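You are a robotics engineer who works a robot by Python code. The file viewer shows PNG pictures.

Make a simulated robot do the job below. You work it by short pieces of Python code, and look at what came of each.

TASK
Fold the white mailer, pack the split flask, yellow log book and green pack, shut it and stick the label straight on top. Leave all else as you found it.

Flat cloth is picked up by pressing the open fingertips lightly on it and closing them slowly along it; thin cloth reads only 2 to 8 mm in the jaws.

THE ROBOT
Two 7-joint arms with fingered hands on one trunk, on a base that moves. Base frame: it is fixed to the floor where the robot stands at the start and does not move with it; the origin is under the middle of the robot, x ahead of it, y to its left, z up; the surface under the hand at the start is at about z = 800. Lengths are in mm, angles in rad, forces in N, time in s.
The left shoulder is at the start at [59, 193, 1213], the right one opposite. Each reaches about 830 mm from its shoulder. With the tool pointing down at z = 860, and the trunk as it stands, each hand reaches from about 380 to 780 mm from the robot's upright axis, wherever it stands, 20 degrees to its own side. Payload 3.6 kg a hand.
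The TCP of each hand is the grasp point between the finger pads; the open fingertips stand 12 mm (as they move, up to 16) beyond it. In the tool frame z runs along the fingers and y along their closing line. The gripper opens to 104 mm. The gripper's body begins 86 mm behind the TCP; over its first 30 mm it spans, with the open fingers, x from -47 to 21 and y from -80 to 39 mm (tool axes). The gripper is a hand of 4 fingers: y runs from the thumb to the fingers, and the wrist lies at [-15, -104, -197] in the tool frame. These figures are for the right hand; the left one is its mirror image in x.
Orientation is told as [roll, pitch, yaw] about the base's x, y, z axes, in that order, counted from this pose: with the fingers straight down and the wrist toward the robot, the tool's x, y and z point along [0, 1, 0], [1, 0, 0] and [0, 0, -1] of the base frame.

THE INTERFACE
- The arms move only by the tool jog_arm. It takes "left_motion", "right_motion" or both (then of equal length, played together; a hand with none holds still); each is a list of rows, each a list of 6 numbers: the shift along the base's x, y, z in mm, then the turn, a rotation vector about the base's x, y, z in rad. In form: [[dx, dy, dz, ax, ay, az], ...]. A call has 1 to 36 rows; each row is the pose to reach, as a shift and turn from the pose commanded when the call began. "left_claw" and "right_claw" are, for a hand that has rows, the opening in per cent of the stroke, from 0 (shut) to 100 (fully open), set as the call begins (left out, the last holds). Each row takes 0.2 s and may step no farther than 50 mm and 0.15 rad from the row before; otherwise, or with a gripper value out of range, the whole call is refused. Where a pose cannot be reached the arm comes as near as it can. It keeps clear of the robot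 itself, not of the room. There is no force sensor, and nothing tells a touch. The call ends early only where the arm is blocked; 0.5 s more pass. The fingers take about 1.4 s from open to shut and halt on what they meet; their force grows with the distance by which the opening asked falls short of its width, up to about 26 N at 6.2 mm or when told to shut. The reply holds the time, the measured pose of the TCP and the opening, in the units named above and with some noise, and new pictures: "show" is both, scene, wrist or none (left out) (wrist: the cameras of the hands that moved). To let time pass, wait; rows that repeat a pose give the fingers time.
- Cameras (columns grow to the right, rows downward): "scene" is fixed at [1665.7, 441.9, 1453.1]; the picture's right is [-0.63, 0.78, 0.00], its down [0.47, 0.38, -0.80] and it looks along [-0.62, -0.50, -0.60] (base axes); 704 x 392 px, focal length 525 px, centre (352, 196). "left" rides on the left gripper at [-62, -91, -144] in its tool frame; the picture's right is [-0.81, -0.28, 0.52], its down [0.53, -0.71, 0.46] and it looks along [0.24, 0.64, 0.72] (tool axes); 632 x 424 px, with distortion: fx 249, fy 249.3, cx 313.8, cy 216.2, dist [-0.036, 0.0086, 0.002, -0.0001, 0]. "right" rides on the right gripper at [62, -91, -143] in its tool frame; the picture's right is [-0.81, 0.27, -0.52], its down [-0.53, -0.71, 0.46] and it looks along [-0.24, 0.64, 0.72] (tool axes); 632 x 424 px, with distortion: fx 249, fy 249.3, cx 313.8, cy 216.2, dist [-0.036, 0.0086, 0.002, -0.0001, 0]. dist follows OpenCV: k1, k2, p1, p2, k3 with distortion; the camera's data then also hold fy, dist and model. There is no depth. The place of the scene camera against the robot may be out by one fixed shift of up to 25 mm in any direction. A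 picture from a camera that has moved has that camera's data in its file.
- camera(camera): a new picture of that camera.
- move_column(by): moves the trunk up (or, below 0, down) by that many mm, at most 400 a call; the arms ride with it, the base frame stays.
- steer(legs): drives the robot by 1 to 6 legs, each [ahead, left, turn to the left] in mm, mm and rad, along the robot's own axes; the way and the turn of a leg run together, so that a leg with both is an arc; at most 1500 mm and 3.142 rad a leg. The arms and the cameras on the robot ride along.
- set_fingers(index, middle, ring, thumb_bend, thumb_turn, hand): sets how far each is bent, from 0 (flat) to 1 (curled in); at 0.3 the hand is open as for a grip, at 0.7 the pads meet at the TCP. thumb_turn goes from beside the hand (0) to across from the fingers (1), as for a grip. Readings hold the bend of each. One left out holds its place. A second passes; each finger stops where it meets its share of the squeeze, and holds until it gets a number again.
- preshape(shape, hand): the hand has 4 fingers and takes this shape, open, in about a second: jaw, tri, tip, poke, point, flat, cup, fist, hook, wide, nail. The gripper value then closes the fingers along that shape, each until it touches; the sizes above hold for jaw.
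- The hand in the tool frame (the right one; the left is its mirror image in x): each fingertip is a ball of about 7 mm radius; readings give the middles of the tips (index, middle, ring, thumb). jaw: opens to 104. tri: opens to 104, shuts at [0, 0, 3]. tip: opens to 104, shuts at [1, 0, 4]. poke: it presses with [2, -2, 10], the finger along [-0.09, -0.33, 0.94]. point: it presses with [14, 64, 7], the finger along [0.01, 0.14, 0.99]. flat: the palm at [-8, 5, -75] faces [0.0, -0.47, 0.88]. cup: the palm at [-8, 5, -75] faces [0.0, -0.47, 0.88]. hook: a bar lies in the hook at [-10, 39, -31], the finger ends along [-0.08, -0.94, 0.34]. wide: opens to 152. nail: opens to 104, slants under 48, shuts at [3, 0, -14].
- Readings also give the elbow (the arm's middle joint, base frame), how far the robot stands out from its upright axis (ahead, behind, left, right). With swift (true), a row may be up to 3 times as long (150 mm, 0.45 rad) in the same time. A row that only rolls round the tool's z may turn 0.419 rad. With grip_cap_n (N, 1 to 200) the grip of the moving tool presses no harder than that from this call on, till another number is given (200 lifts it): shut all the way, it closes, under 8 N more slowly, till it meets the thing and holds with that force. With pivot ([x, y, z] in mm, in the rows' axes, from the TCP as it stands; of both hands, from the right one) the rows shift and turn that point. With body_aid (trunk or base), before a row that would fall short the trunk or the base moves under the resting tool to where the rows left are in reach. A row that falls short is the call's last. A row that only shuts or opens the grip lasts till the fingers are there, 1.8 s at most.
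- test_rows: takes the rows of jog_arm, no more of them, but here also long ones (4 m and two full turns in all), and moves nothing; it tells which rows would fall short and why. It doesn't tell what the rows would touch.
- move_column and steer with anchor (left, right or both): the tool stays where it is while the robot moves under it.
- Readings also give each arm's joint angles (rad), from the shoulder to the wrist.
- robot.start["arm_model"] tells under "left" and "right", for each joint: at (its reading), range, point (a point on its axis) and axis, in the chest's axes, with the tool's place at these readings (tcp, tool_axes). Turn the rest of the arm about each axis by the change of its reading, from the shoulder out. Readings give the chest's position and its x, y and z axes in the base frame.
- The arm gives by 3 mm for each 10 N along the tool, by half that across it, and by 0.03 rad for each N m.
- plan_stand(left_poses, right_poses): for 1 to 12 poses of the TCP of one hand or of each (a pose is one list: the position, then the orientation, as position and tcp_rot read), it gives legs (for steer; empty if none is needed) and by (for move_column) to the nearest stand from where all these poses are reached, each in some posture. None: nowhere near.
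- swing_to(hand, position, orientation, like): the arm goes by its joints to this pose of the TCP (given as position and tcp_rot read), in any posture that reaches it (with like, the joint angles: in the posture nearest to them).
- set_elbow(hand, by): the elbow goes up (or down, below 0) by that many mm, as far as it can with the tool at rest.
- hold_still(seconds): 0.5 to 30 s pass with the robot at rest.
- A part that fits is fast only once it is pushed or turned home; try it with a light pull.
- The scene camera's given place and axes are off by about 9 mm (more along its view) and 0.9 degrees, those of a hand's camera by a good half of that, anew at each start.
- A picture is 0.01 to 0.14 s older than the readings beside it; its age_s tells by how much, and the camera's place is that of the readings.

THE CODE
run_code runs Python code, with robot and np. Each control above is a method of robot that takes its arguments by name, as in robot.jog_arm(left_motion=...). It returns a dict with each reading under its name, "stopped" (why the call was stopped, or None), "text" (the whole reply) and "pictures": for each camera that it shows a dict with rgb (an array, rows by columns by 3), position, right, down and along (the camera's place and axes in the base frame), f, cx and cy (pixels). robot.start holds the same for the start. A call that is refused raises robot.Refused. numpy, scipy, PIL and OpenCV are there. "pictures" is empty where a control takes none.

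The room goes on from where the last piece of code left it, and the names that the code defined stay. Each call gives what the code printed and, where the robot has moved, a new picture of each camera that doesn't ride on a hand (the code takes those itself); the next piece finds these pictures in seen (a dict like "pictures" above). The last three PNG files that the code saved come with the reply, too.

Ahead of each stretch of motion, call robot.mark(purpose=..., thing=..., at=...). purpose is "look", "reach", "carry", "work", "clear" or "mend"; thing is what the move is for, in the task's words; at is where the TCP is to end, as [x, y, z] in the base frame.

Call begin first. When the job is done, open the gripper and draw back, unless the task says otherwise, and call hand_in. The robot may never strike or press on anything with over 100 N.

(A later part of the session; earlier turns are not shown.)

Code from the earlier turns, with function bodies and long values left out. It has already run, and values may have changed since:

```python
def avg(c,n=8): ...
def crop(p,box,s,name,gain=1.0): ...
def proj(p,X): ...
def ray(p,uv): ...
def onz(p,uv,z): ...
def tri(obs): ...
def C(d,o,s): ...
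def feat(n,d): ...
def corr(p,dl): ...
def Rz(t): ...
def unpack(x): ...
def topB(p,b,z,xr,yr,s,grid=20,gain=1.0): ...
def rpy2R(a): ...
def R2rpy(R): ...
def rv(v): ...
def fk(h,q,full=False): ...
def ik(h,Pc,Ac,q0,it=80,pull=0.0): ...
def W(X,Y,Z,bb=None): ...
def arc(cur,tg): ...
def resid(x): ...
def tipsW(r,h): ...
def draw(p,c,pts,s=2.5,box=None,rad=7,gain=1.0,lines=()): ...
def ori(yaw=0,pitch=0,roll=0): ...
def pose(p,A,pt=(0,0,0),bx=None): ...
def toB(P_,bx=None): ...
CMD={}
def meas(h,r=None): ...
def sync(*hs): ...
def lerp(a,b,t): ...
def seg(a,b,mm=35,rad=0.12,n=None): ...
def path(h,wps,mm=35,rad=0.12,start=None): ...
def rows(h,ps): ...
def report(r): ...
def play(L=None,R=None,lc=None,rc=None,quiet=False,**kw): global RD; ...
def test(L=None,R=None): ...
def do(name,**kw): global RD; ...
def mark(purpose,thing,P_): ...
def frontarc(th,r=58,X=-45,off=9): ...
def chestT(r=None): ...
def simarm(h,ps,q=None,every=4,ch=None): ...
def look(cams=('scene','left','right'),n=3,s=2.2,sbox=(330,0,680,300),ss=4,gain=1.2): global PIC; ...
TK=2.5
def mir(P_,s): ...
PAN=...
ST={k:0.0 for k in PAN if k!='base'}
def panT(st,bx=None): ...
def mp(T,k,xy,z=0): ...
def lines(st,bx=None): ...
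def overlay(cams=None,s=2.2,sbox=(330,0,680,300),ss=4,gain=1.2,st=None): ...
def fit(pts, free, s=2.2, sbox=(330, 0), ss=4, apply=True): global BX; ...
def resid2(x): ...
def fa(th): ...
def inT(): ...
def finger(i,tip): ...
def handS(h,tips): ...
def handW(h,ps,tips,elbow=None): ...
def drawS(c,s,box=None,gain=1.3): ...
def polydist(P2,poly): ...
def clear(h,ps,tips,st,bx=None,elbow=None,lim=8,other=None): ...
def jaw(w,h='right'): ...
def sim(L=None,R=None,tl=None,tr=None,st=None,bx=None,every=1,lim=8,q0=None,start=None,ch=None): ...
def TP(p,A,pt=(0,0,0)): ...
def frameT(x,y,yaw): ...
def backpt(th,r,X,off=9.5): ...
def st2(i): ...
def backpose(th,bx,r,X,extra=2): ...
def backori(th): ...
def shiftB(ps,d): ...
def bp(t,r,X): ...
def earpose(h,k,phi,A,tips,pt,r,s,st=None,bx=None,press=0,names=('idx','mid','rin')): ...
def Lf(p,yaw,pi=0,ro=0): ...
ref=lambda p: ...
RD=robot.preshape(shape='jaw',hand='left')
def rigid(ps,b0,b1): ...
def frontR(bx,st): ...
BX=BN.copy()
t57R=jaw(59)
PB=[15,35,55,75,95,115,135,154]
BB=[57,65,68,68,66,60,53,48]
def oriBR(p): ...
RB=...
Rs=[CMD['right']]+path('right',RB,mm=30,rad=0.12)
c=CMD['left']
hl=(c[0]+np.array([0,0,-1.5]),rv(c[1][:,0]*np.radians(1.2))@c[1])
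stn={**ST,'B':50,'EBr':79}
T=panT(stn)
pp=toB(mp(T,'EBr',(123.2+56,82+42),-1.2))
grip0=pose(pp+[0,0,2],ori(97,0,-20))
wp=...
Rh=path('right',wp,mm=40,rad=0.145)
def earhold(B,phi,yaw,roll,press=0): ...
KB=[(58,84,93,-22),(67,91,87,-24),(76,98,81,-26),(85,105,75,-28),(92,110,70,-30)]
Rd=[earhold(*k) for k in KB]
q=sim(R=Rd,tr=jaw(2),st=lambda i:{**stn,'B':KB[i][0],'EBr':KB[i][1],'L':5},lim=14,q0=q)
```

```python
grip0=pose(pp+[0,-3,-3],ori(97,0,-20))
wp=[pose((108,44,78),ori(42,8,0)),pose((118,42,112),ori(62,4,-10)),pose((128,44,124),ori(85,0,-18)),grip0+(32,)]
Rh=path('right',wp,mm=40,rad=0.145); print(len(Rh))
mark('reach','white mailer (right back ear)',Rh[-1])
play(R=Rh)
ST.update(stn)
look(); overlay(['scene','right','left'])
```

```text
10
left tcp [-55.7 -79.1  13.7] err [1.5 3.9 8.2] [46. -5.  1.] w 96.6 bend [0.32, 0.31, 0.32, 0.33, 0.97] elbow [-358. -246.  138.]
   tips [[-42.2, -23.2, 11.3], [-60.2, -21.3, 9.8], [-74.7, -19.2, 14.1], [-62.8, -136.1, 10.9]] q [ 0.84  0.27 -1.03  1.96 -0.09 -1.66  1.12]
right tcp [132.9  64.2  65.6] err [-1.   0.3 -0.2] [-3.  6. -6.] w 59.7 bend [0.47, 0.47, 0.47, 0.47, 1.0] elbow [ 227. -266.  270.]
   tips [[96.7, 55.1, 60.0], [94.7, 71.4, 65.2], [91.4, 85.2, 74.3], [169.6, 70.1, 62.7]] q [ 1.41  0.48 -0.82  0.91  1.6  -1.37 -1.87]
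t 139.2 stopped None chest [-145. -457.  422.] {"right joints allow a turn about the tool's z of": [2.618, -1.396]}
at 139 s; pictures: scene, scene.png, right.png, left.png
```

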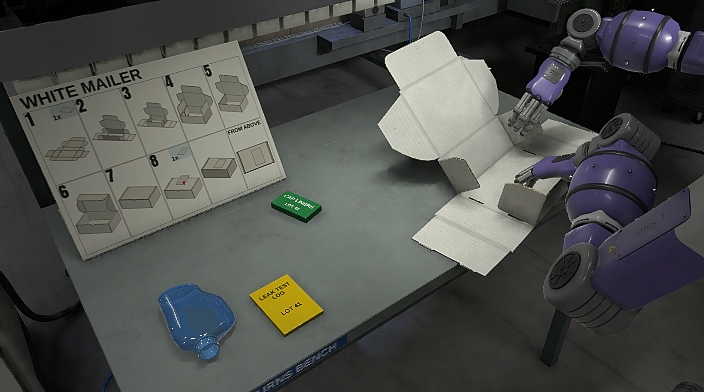

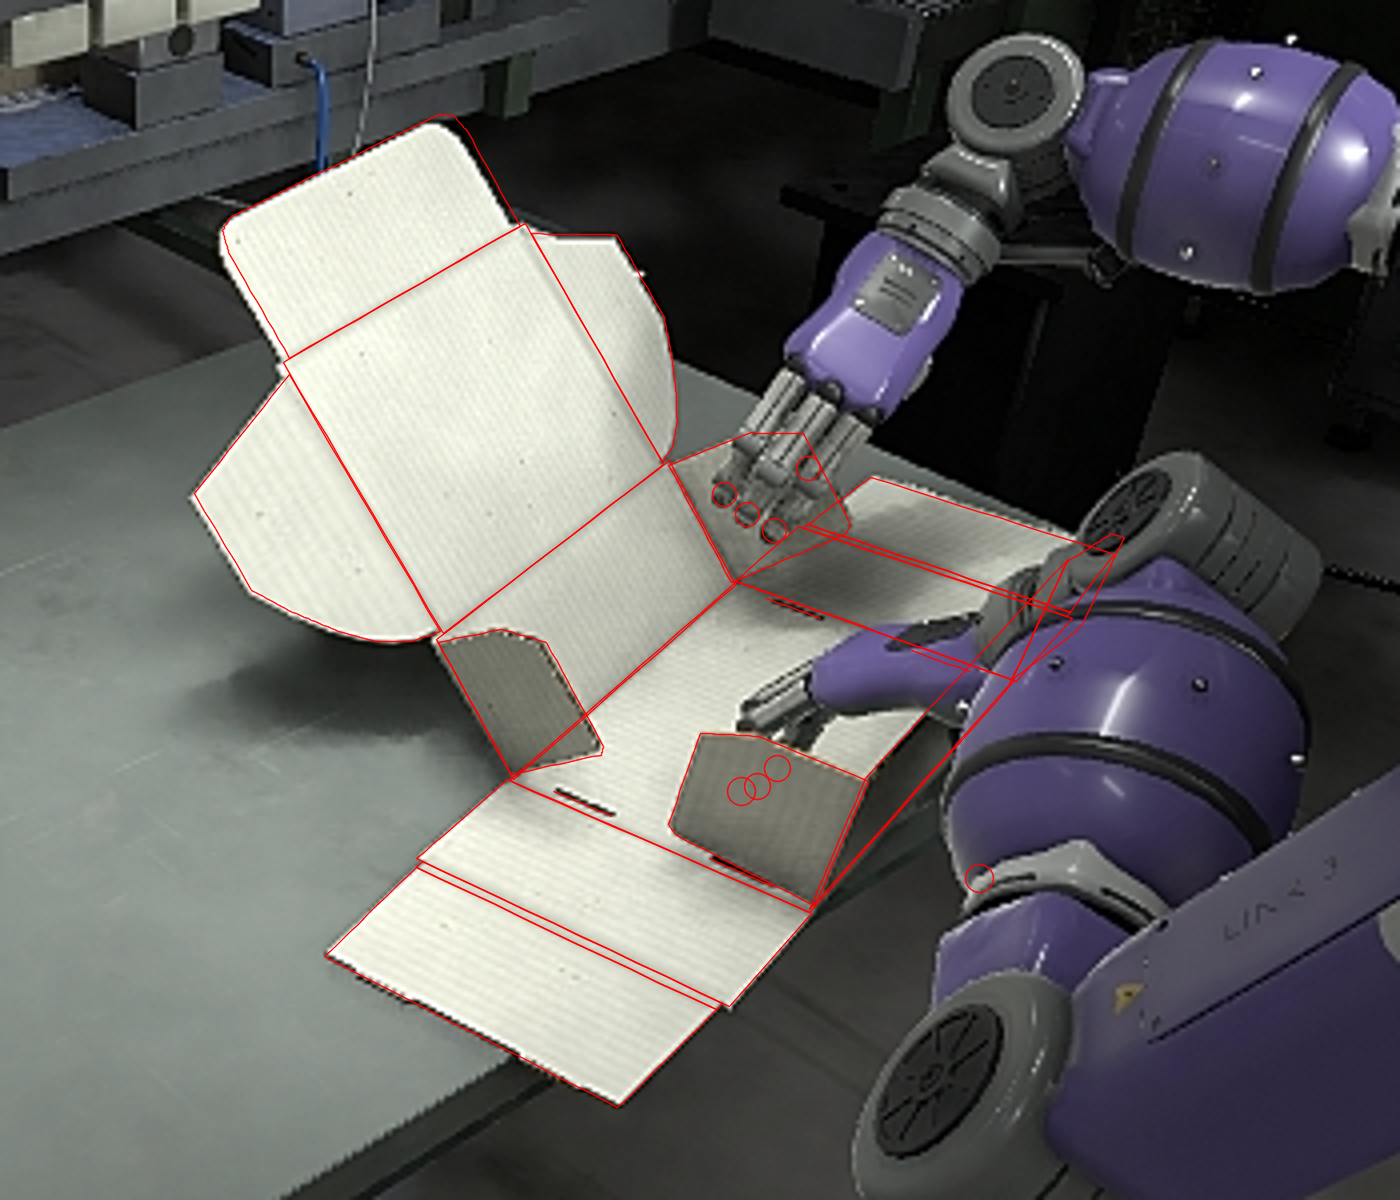

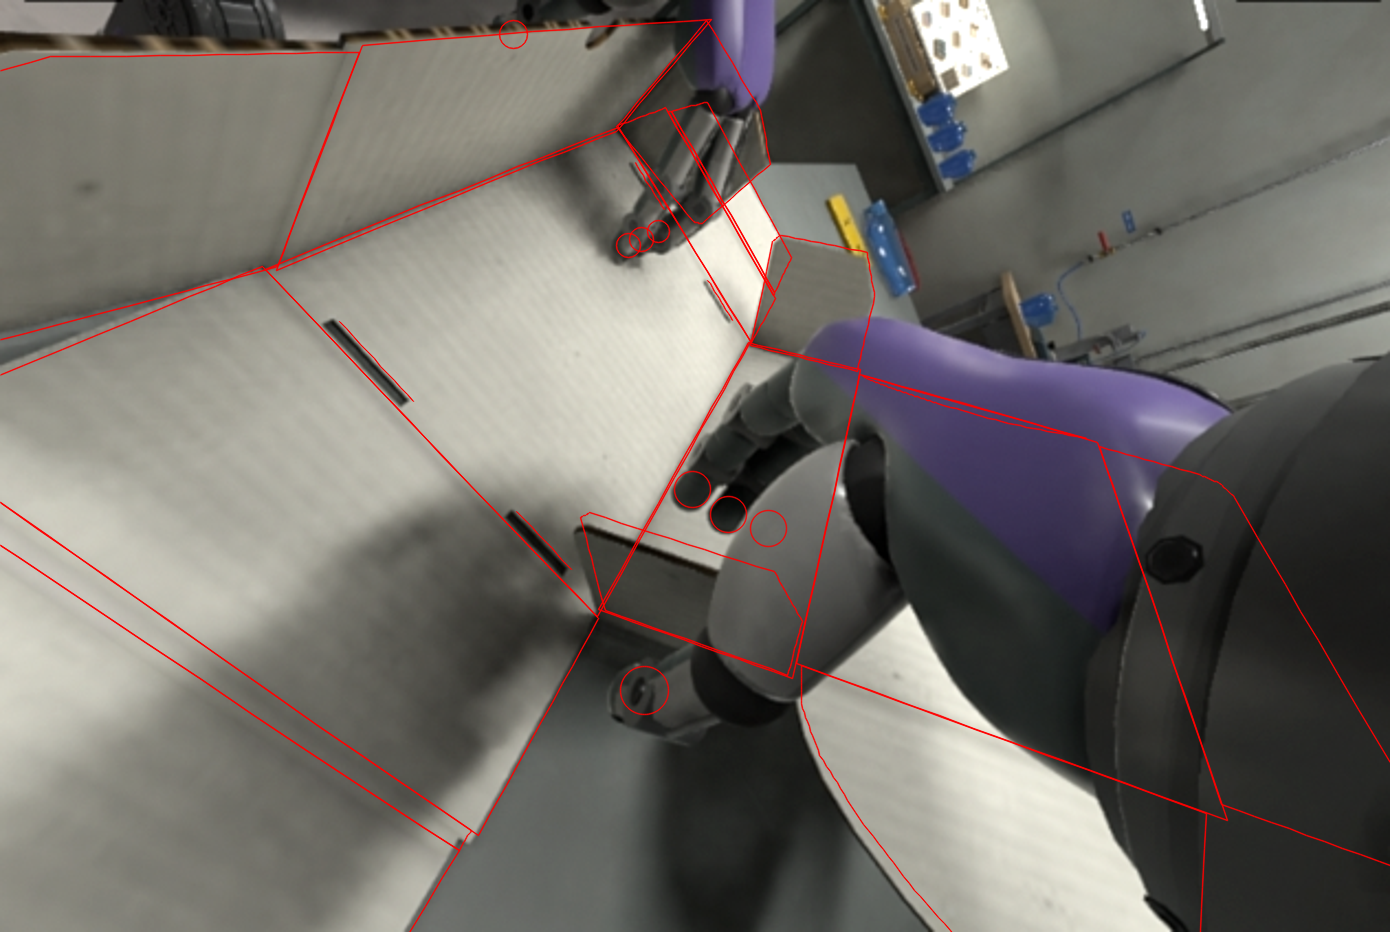

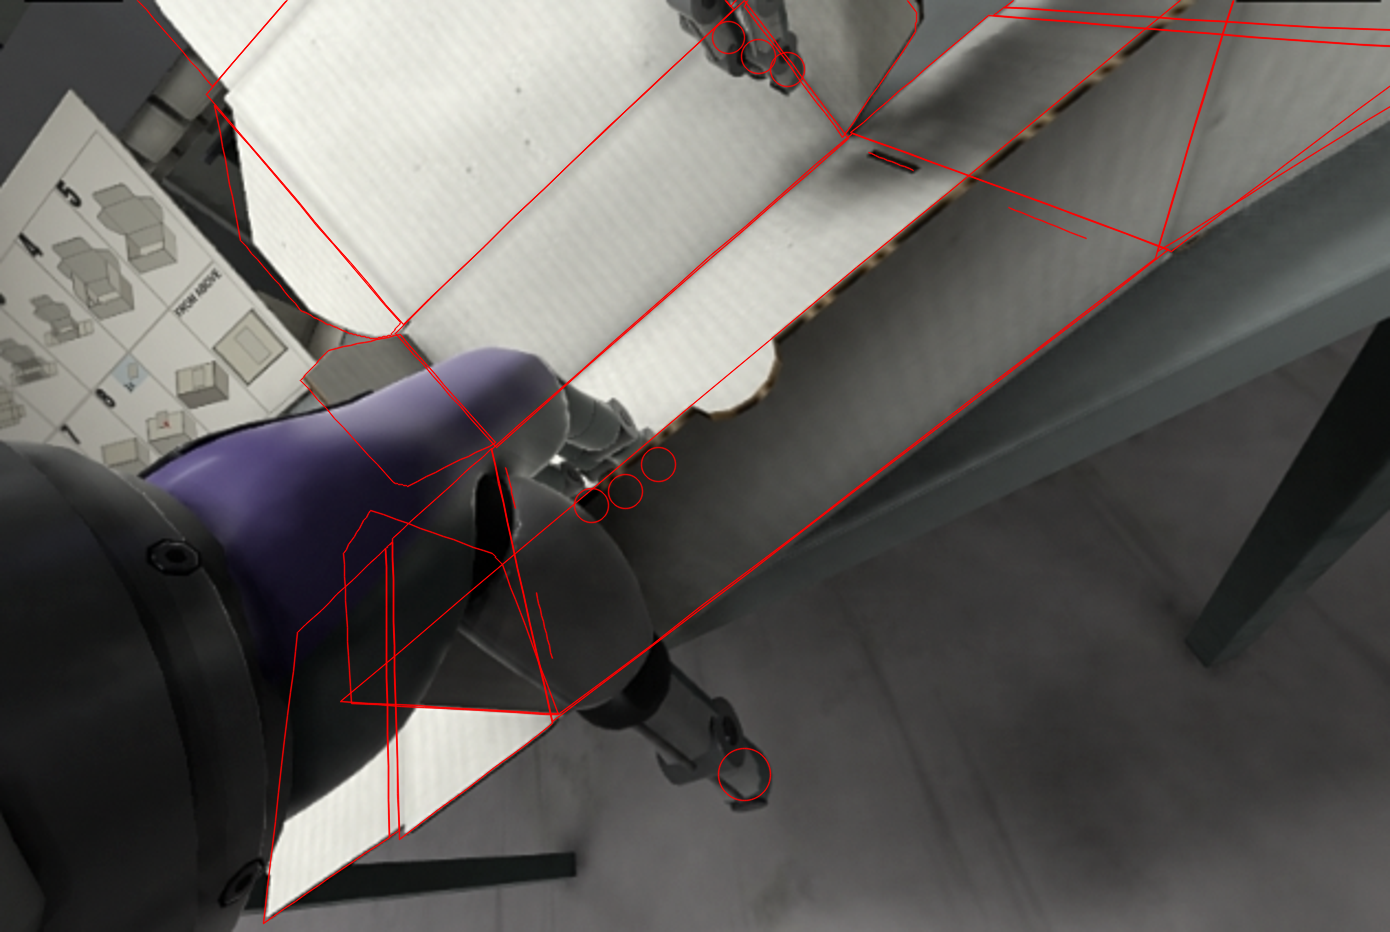

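```python
stn={**ST,'B':49,'EBr':77}
T=panT(stn); l=(CMD['right'][0]-T['EBr'][1])@T['EBr'][0]; print(l-[123.2,82,0])
gr=(l[0],l[1])
def earhold(B,phi,yaw,roll,press=0):
    T=panT({**stn,'B':B,'EBr':phi}); p=toB(mp(T,'EBr',gr,-1.2))
    return pose(p+[0,0,-press],ori(yaw,0,roll))
KB=[(57,83,94,-23),(66,90,88,-26),(75,97,82,-29),(84,104,76,-31),(92,109,71,-32)]
Rd=[earhold(*k) for k in KB]+[earhold(*KB[-1],press=6)]
print([toB(p[0]).round(0).tolist() for p in Rd])
Rs=[CMD['right']]+path('right',Rd,mm=20,rad=0.14); print(len(Rs))
mark('work','white mailer (hold the back wall upright)',Rs[-1])
play(R=Rs,rc=0)
ST['B']=91; ST['EBr']=109
look(); overlay(['scene','right','left'])
```

```text
[56.96 36.8   0.98]
[[130.0, 55.0, 63.0], [123.0, 45.0, 58.0], [116.0, 37.0, 51.0], [109.0, 31.0, 44.0], [105.0, 27.0, 36.0], [105.0, 27.0, 30.0]]
7
left tcp [-56.  -79.5  13.5] err [1.2 3.5 8. ] [42. -5. -1.] w 96.5 bend [0.32, 0.31, 0.32, 0.33, 0.97] elbow [-358. -246.  138.]
   tips [[-42.3, -23.7, 10.8], [-59.2, -20.2, 9.8], [-74.9, -19.5, 13.6], [-63.2, -136.5, 11.0]] q [ 0.84  0.27 -1.03  1.96 -0.09 -1.66  1.12]
right tcp [102.7  27.2  35.6] err [-1.9  0.3  5.4] [19. -5.  9.] w 0.0 bend [0.7, 0.71, 0.71, 0.69, 1.0] elbow [ 264. -369.  217.]
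   tips [[98.8, 25.1, 28.8], [103.7, 37.8, 38.5], [107.7, 52.0, 50.7], [111.4, 26.5, 33.8]] q [ 1.03  0.72 -0.83  1.63  1.13 -0.78 -1.12]
t 143.2 stopped None chest [-146. -458.  421.] {"right joints allow a turn about the tool's z of": [1.571, -3.491]}
at 143 s; pictures: scene, scene.png, right.png, left.png
```

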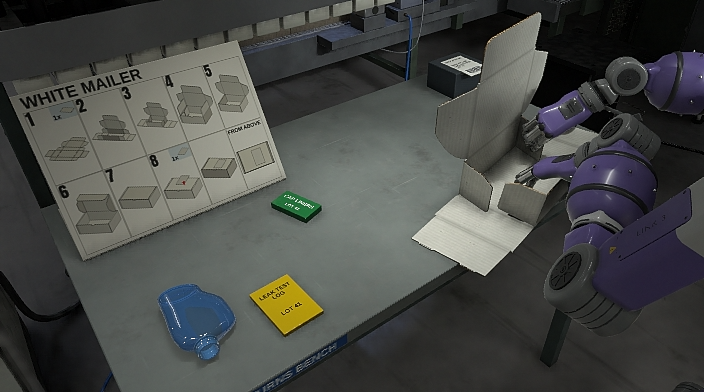

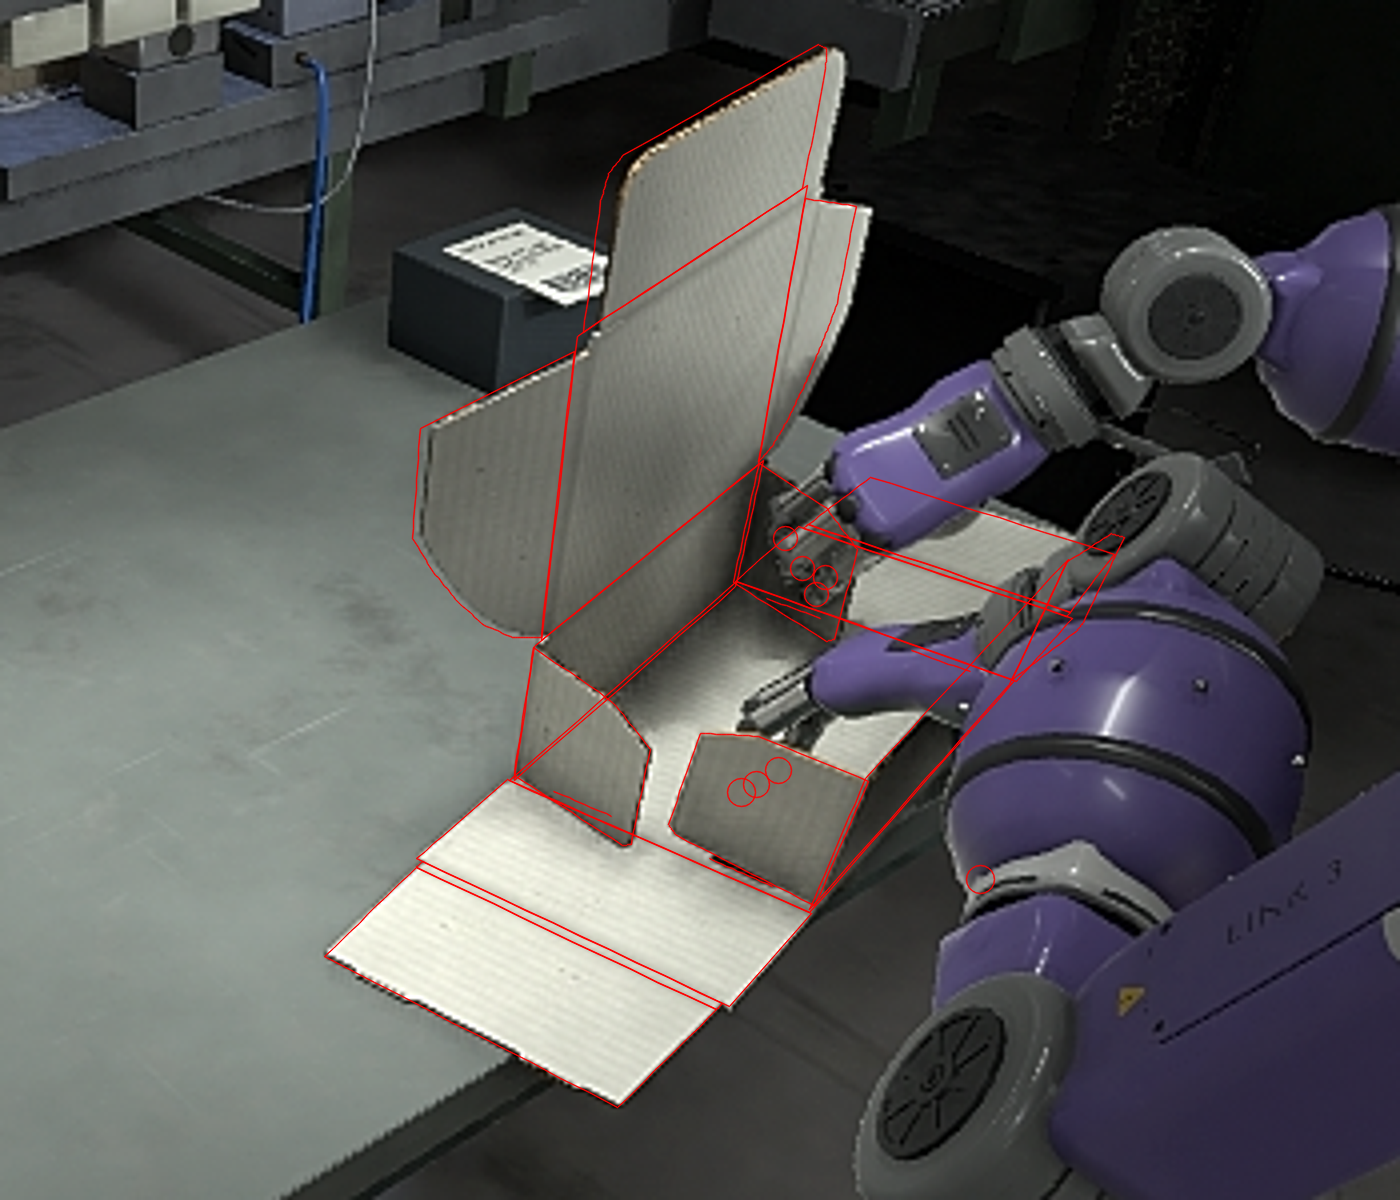

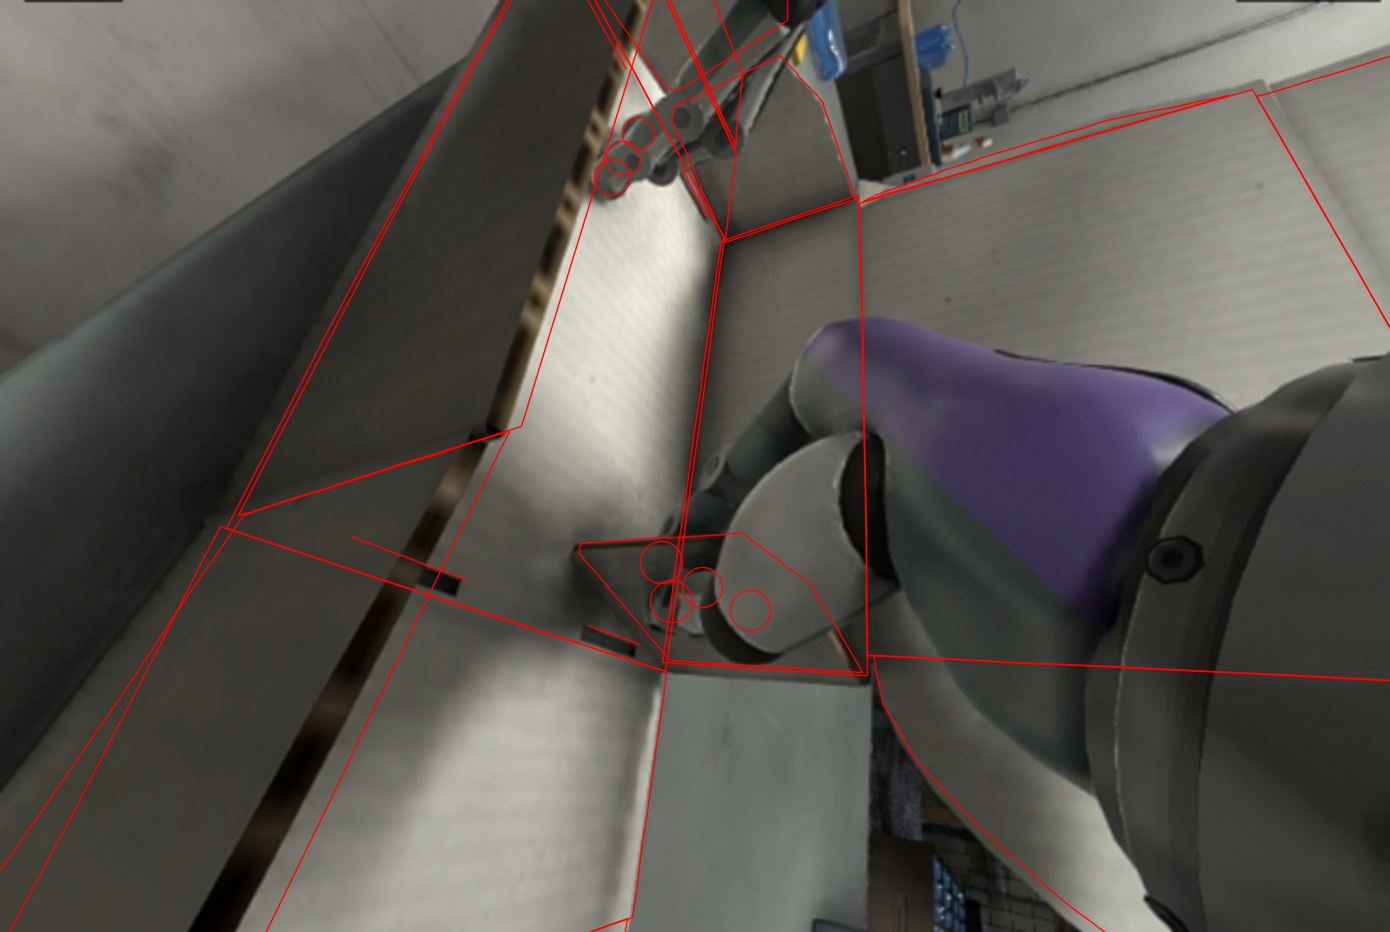

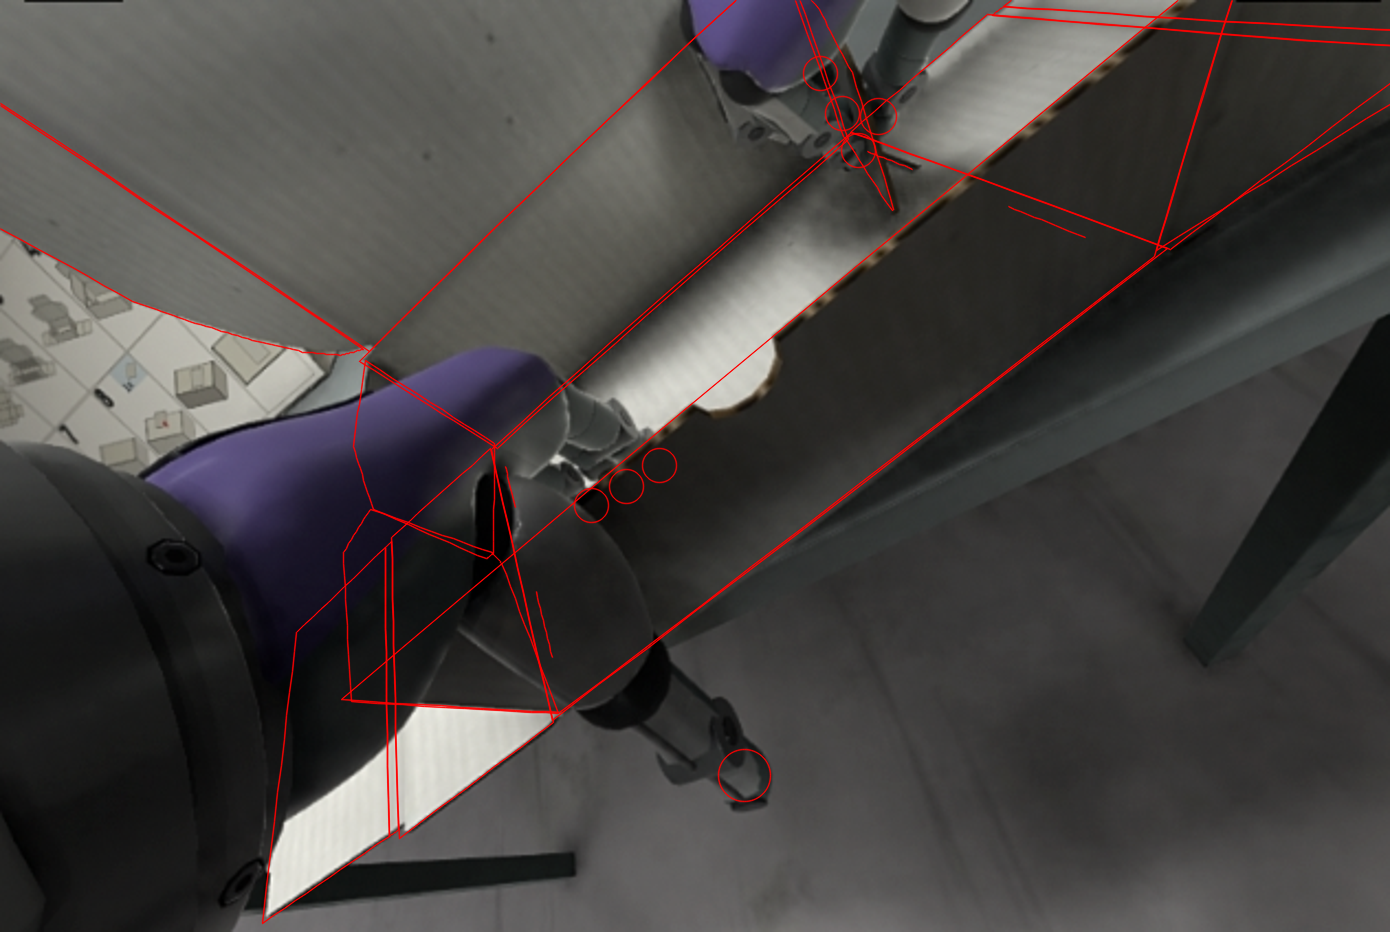

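```python
ST['B']=92; ST['L']=1; ST['EBl']=77
def mind(h,ps,tips,T,k,names):
    Pw,R_,N=handW(h,ps,tips); l=(Pw-T[k][1])@T[k][0]; d=np.hypot(polydist(l[:,:2],PAN[k][3]),l[:,2]+1.2)-R_-1.2
    sel=[i for i,nm in enumerate(N) if nm[:2] in names]; i=sel[int(np.argmin(d[sel]))]
    return d[i],N[i],abs(l[i,0])
def sidepose(h,O,I,A,tips,r,Y,bx=None):
    s=h[0]; sx=-1 if s=='l' else 1; bx=BX if bx is None else bx
    T=panT({**ST,'O'+s:O,'I'+s:I},bx); k='I'+s
    p=mp(T,k,(sx*(215.8+r),Y),-TK); n=-T[k][0][:,2]; Aw=Rz(bx[3])@A
    for off in np.arange(60,-1,-0.5):
        ps=(p+n*off-Aw@tips[1],Aw)
        d=mind(h,ps,tips,T,k,('id','mi','ri'))
        if d[0]<=0: break
    return ps
def rollpose(h,I,A,tips,Y,O=89,bx=None):
    s=h[0]; sx=-1 if s=='l' else 1; bx=BX if bx is None else bx
    T=panT({**ST,'O'+s:O,'I'+s:I},bx)
    for Z in np.arange(170,10,-0.5):
        ps=pose((sx*160,Y,Z),A,bx=bx); Pw,R_,N=handW(h,ps,tips); l=toB(Pw,bx)
        sel=[i for i,nm in enumerate(N) if nm[:2]=='th' and (l[i,2]<84 or nm in('th5','th6'))]
        gap=min(sx*l[i,0]-R_[i]-(127.6+min(l[i,2],84)*np.cos(np.radians(O))) for i in sel)
        ps=pose((sx*(160-gap),Y,Z),A,bx=bx)
        d=mind(h,ps,tips,T,'I'+s,('id','mi','ri','pa','th'))
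        if d[0]<=0: break
    return ps,d
for w in (48,57):
    tw=jaw(w,'left'); print('w',w)
    for I,pi_ in ((45,58),(60,50),(75,40),(90,28),(105,16),(120,4),(132,-6),(142,-14)):
        ps,d=rollpose('left',I,ori(-90,pi_),tw,-10)
        print(I,pi_,toB(ps[0]).round(0),toB(tw@ps[1].T+ps[0]).round(0)[[1,3]].tolist(),d[1],round(d[2]-215.8))
```

```text
w 48
45 58 [-127.  -10.  102.] [[-105.0, 1.0, 124.0], [-139.0, -10.0, 71.0]] idx6 39
60 50 [-122.  -10.   97.] [[-97.0, 1.0, 117.0], [-139.0, -10.0, 69.0]] idx6 37
75 40 [-117.  -10.   94.] [[-89.0, 1.0, 108.0], [-138.0, -10.0, 69.0]] idx6 39
90 28 [-112.  -10.   90.] [[-81.0, 1.0, 98.0], [-137.0, -10.0, 70.0]] idx6 43
105 16 [-108.  -10.   83.] [[-76.0, 1.0, 85.0], [-137.0, -10.0, 69.0]] idx6 47
120 4 [-105.  -10.   74.] [[-74.0, 1.0, 70.0], [-137.0, -10.0, 67.0]] mid6 51
132 -6 [-104.  -10.   66.] [[-74.0, 1.0, 57.0], [-137.0, -10.0, 64.0]] idx6 57
142 -14 [-106.  -10.   58.] [[-77.0, 1.0, 45.0], [-138.0, -10.0, 61.0]] mid6 61
w 57
45 58 [-124.  -10.  102.] [[-100.0, 1.0, 129.0], [-139.0, -10.0, 69.0]] idx6 46
60 50 [-119.  -10.   97.] [[-91.0, 1.0, 120.0], [-138.0, -10.0, 66.0]] idx6 44
75 40 [-113.  -10.   92.] [[-82.0, 1.0, 110.0], [-138.0, -10.0, 65.0]] idx6 46
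90 28 [-107.  -10.   88.] [[-73.0, 1.0, 98.0], [-137.0, -10.0, 66.0]] idx6 51
105 16 [-103.  -10.   80.] [[-67.0, 1.0, 83.0], [-137.0, -10.0, 64.0]] idx6 56
120 4 [-101.  -10.   70.] [[-65.0, 1.0, 66.0], [-137.0, -10.0, 61.0]] mid6 62
132 -6 [-100.  -10.   59.] [[-65.0, 1.0, 49.0], [-137.0, -10.0, 57.0]] mid6 69
142 -14 [-103.  -10.   50.] [[-70.0, 1.0, 36.0], [-139.0, -10.0, 54.0]] mid6 73
at 143 s; pictures: none, as the robot has not moved
```

```python
t52=jaw(52,'left')
nud=earpose('left','EBl',98,ori(-62,30,0),t52,t52[1],56,58,ST)
print('nudge',toB(nud[0]).round(0),toB(t52@nud[1].T+nud[0]).round(0).tolist(),clear('left',nud,t52,{**ST,'EBl':98},lim=12))
for yw,pi_ in ((-45,80),(-60,78),(-70,72),(-60,70)):
    A=ori(yw,pi_); u=sidepose('left',0,0,A,t52,30,-60)
    print(yw,pi_,toB(u[0]).round(0),toB(t52@u[1].T+u[0]).round(0).tolist(),mind('left',u,t52,panT(ST),'Il',('id','mi','ri')),clear('left',u,t52,ST,lim=20))
    wp=[pose((-62,-84,70),ori(-10,2)),pose((-85,-70,106),ori(-22,8)),pose((-160,-25,100),ori(-50,22)),shiftB(nud,(-30,-8,10)),nud,pose((-215,-45,60),ori(-62,42)),shiftB(u,(-35,-65,45)),shiftB(u,(-25,-55,-6)),shiftB(u,(0,0,-5))]
    print(robot.test_rows(left_motion=rows('left',wp))['text'].split('\n')[0])
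```

```text
nudge [-152.   -2.   46.] [[-121.0, 8.0, 57.0], [-129.0, 23.0, 57.0], [-138.0, 36.0, 61.0], [-176.0, -15.0, 25.0]] {'EBl': 'idx6:-0o', 'EFl': 'idx3:9i', 'Ol': 'th6:12i'}
-45 80 [-247.  -76.  -63.] [[-234.0, -72.0, -32.0], [-246.0, -60.0, -32.0], [-260.0, -51.0, -30.0], [-247.0, -77.0, -97.0]] (np.float64(-0.2675655434595974), 'mid2', np.float64(268.86305921212863)) {'Il': 'mid2:0o', 'table': 'ring6:11'}
every row is in reach
-60 78 [-252.  -76.  -66.] [[-237.0, -75.0, -35.0], [-246.0, -60.0, -35.0], [-257.0, -48.0, -33.0], [-253.0, -77.0, -100.0]] (np.float64(-0.47342717751680463), 'mid2', np.float64(273.4421168956539)) {'Il': 'mid2:-0o', 'table': 'ring6:7'}
every row is in reach
-70 72 [-257.  -76.  -68.] [[-240.0, -76.0, -38.0], [-246.0, -60.0, -38.0], [-255.0, -46.0, -36.0], [-262.0, -78.0, -102.0]] (np.float64(-0.19422674059128364), 'mid2', np.float64(273.1171590762936)) {'Il': 'mid2:0o', 'table': 'ring6:5'}
every row is in reach
-60 70 [-255.  -78.  -68.] [[-237.0, -75.0, -40.0], [-246.0, -60.0, -40.0], [-257.0, -48.0, -37.0], [-261.0, -81.0, -102.0]] (np.float64(-0.19692928993517778), 'mid2', np.float64(269.9678601559259)) {'Il': 'mid2:0o', 'table': 'ring6:7'}
every row is in reach
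at 143 s; pictures: scene
```

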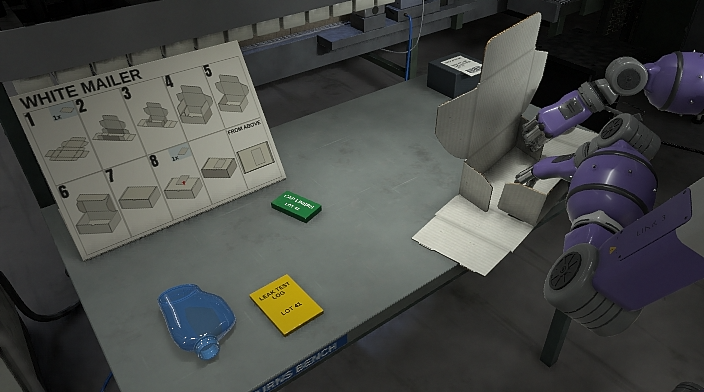

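```python
nud=earpose('left','EBl',99,ori(-66,32,0),t52,t52[1],46,58,ST)
print('nudge',toB(nud[0]).round(0),toB(t52@nud[1].T+nud[0]).round(0).tolist(),clear('left',nud,t52,{**ST,'EBl':99},lim=12))
U0=sidepose('left',0,0,ori(-54,80),t52,33,-62)
wpA=[pose((-60,-86,66),ori(-9,2)),pose((-82,-74,108),ori(-20,8)),pose((-150,-32,108),ori(-44,20)),shiftB(nud,(-42,-10,22)),shiftB(nud,(-18,0,2))+(24,),nud+(18,)]
LA=path('left',wpA,mm=42,rad=0.145)
wpB=[pose((-200,-22,58),ori(-64,40)),pose((-268,-100,52),ori(-58,56)),shiftB(U0,(-36,-66,52)),shiftB(U0,(-26,-52,-4)),shiftB(U0,(0,0,-5))+(30,)]
LB=path('left',wpB,mm=42,rad=0.145,start=nud)
Ls=LA+[nud]+LB
rel=earhold(89,122,58,-32); prs=earhold(92,122,58,-32,press=7.5)
Rs=path('right',[earhold(89,113,67,-32),rel],mm=8,rad=0.06); Rs=Rs+[rel]*(len(LA)-len(Rs)-1)+path('right',[prs],start=rel,mm=5)
print(len(LA),len(Ls),len(Rs))
q=sim(L=Ls,R=Rs,tl=lambda i:jaw(max(52,97-74*0.2*(i+1)),'left'),tr=RD['right_fingertips'],st=lambda i:{**ST,'EBl':77 if i<len(LA)-1 else 99,'EBr':122},lim=10)
test(L=Ls,R=Rs)
```

```text
nudge [-153.   10.   46.] [[-122.0, 17.0, 58.0], [-129.0, 33.0, 58.0], [-136.0, 47.0, 61.0], [-177.0, -1.0, 23.0]] {'EBl': 'mid4:-0o', 'Ol': 'th6:10i'}
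16 29 18
0  L q4=2.0 q6=-1.7 {} R q4=1.6 q6=-0.8 {EBr: idx4:-8i}
1  L q4=2.1 q6=-1.8 {} R q4=1.6 q6=-0.8 {EBr: idx5:-8o}
2  L q4=2.2 q6=-1.8 {} R q4=1.7 q6=-0.8 {EBr: ring6:-7i}
3  L q4=2.3 q6=-1.7 {F: th6:9o} R q4=1.7 q6=-0.8 {EBr: idx6:-8i}
4  L q4=2.3 q6=-1.5 {F: th6:1i, EFl: th6:7i} R q4=1.7 q6=-0.9 {B: ring4:10i, EBr: mid6:-5i}
5  L q4=2.3 q6=-1.3 {F: th6:9i, EFl: th6:4o} R q4=1.7 q6=-0.9 {B: ring4:10i, EBr: mid6:-5i}
6  L q4=2.3 q6=-1.1 {} R q4=1.7 q6=-0.9 {B: ring4:10i, EBr: mid6:-5i}
7  L q4=2.3 q6=-0.9 {} R q4=1.7 q6=-0.9 {B: ring4:10i, EBr: mid6:-5i}
8  L q4=2.2 q6=-0.6 {} R q4=1.7 q6=-0.9 {B: ring4:10i, EBr: mid6:-5i}
9  L q4=2.1 q6=-0.4 {} R q4=1.7 q6=-0.9 {B: ring4:10i, EBr: mid6:-5i}
10  L q4=2.0 q6=-0.1 {} R q4=1.7 q6=-0.9 {B: ring4:10i, EBr: mid6:-5i}
11  L q4=1.8 q6=0.3 {} R q4=1.7 q6=-0.9 {B: ring4:10i, EBr: mid6:-5i}
12  L q4=1.8 q6=0.2 {EBl: idx6:5o} R q4=1.7 q6=-0.9 {B: ring4:10i, EBr: mid6:-5i}
13  L q4=1.8 q6=0.2 {EBl: idx6:-6o} R q4=1.7 q6=-0.9 {B: ring4:10i, EBr: mid6:-5i}
14  L q4=1.8 q6=0.2 {EBl: mid4:-9o} R q4=1.7 q6=-0.9 {B: ring4:10i, EBr: mid6:-5i}
15  L q4=1.8 q6=0.2 {EBl: mid4:-0o} R q4=1.7 q6=-0.8 {EBr: mid6:-5i}
16  L q4=1.8 q6=0.2 {EBl: mid4:-0o} R q4=1.7 q6=-0.8 {EBr: mid6:-6i}
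17  L q4=1.8 q6=0.3 {} R q4=1.7 q6=-0.8 {EBr: mid6:-6i}
18  L q4=1.9 q6=0.4 {} R q4=1.7 q6=-0.8 {EBr: mid6:-6i}
19  L q4=1.9 q6=0.6 {} R q4=1.7 q6=-0.8 {EBr: mid6:-6i}
20  L q4=1.9 q6=0.8 {} R q4=1.7 q6=-0.8 {EBr: mid6:-6i}
21  L q4=1.8 q6=1.0 {} R q4=1.7 q6=-0.8 {EBr: mid6:-6i}
22  L q4=1.7 q6=1.3 {} R q4=1.7 q6=-0.8 {EBr: mid6:-6i}
23  L q4=1.4 q6=1.5 {} R q4=1.7 q6=-0.8 {EBr: mid6:-6i}
24  L q4=1.2 q6=1.7 {} R q4=1.7 q6=-0.8 {EBr: mid6:-6i}
25  L q4=1.0 q6=1.8 {} R q4=1.7 q6=-0.8 {EBr: mid6:-6i}
26  L q4=0.7 q6=1.9 {} R q4=1.7 q6=-0.8 {EBr: mid6:-6i}
27  L q4=0.6 q6=1.8 {} R q4=1.7 q6=-0.8 {EBr: mid6:-6i}
28  L q4=0.5 q6=1.8 {Il: mid2:4o} R q4=1.7 q6=-0.8 {EBr: mid6:-6i}
test: every row is in reach
left fingertips at the last pose, as now bent (base frame): [[995.0, 214.0, 785.0], [1004.0, 199.0, 787.0], [1016.0, 188.0, 787.0], [1016.0, 220.0, 674.0]]
right fingertips at the last pose, as now bent (base frame): [[665.0, 115.0, 822.0], [657.0, 104.0, 832.0], [649.0, 92.0, 843.0], [652.0, 117.0, 827.0]]
at 143 s; pictures: scene
```

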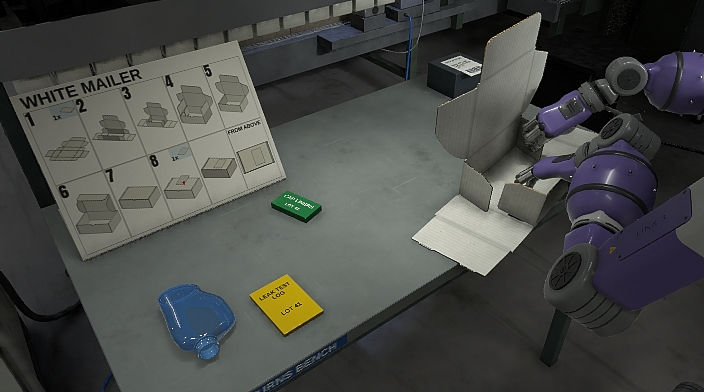

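```python
wpA=[pose((-62,-88,68),ori(-9,2)),pose((-96,-84,113),ori(-20,8)),pose((-166,-42,112),ori(-44,20)),shiftB(nud,(-42,-10,22)),shiftB(nud,(-18,0,2))+(24,),nud+(18,)]
LA=path('left',wpA,mm=43,rad=0.148)
Ls=LA+[nud]+LB
Rs=path('right',[earhold(89,113,67,-32),rel],mm=8,rad=0.06); Rs=Rs+[rel]*(len(LA)-len(Rs)-1)+path('right',[prs],start=rel,mm=5)
q=sim(L=Ls[:9],tl=lambda i:jaw(max(52,97-74*0.2*(i+1)),'left'),st=ST,lim=10)
mark('reach','white mailer (left side flap)',Ls[-1])
play(L=Ls,R=Rs,lc=50)
ST['EBl']=97; ST['EBr']=122
look(); overlay(['scene','right','left'])
```

```text
0  L q4=2.0 q6=-1.7 {}
1  L q4=2.1 q6=-1.8 {}
2  L q4=2.2 q6=-1.8 {}
3  L q4=2.3 q6=-1.7 {}
4  L q4=2.4 q6=-1.5 {F: th6:10o}
5  L q4=2.4 q6=-1.3 {}
6  L q4=2.4 q6=-1.1 {}
7  L q4=2.3 q6=-0.8 {}
8  L q4=2.2 q6=-0.5 {}
left tcp [-252.9  -78.6  -68.8] err [-0.7 -0.6  0.1] [ 4. -4.  1.] w 51.6 bend [0.5, 0.5, 0.5, 0.5, 1.0] elbow [-418. -284.  134.]
   tips [[-241.0, -79.3, -37.1], [-251.6, -64.8, -37.0], [-264.2, -53.2, -35.3], [-255.2, -80.7, -103.0]] q [ 0.73  0.45 -1.55  0.42  0.92  1.82  0.23]
right tcp [93.  34.6 36.8] err [0.  2.1 8. ] [12. -1. -3.] w 0.0 bend [0.7, 0.71, 0.72, 0.69, 1.0] elbow [ 245. -368.  200.]
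   tips [[88.4, 35.2, 31.6], [95.7, 46.1, 40.3], [103.5, 54.5, 52.7], [100.6, 31.9, 35.9]] q [ 0.97  0.64 -0.78  1.7   0.74 -0.84 -0.7 ]
t 149.7 stopped None chest [-146. -456.  422.] {"left joints allow a turn about the tool's z of": [6.283, -5.411], "right joints allow a turn about the tool's z of": [1.396, -3.491]}
at 150 s; pictures: scene, scene.png, right.png, left.png
```

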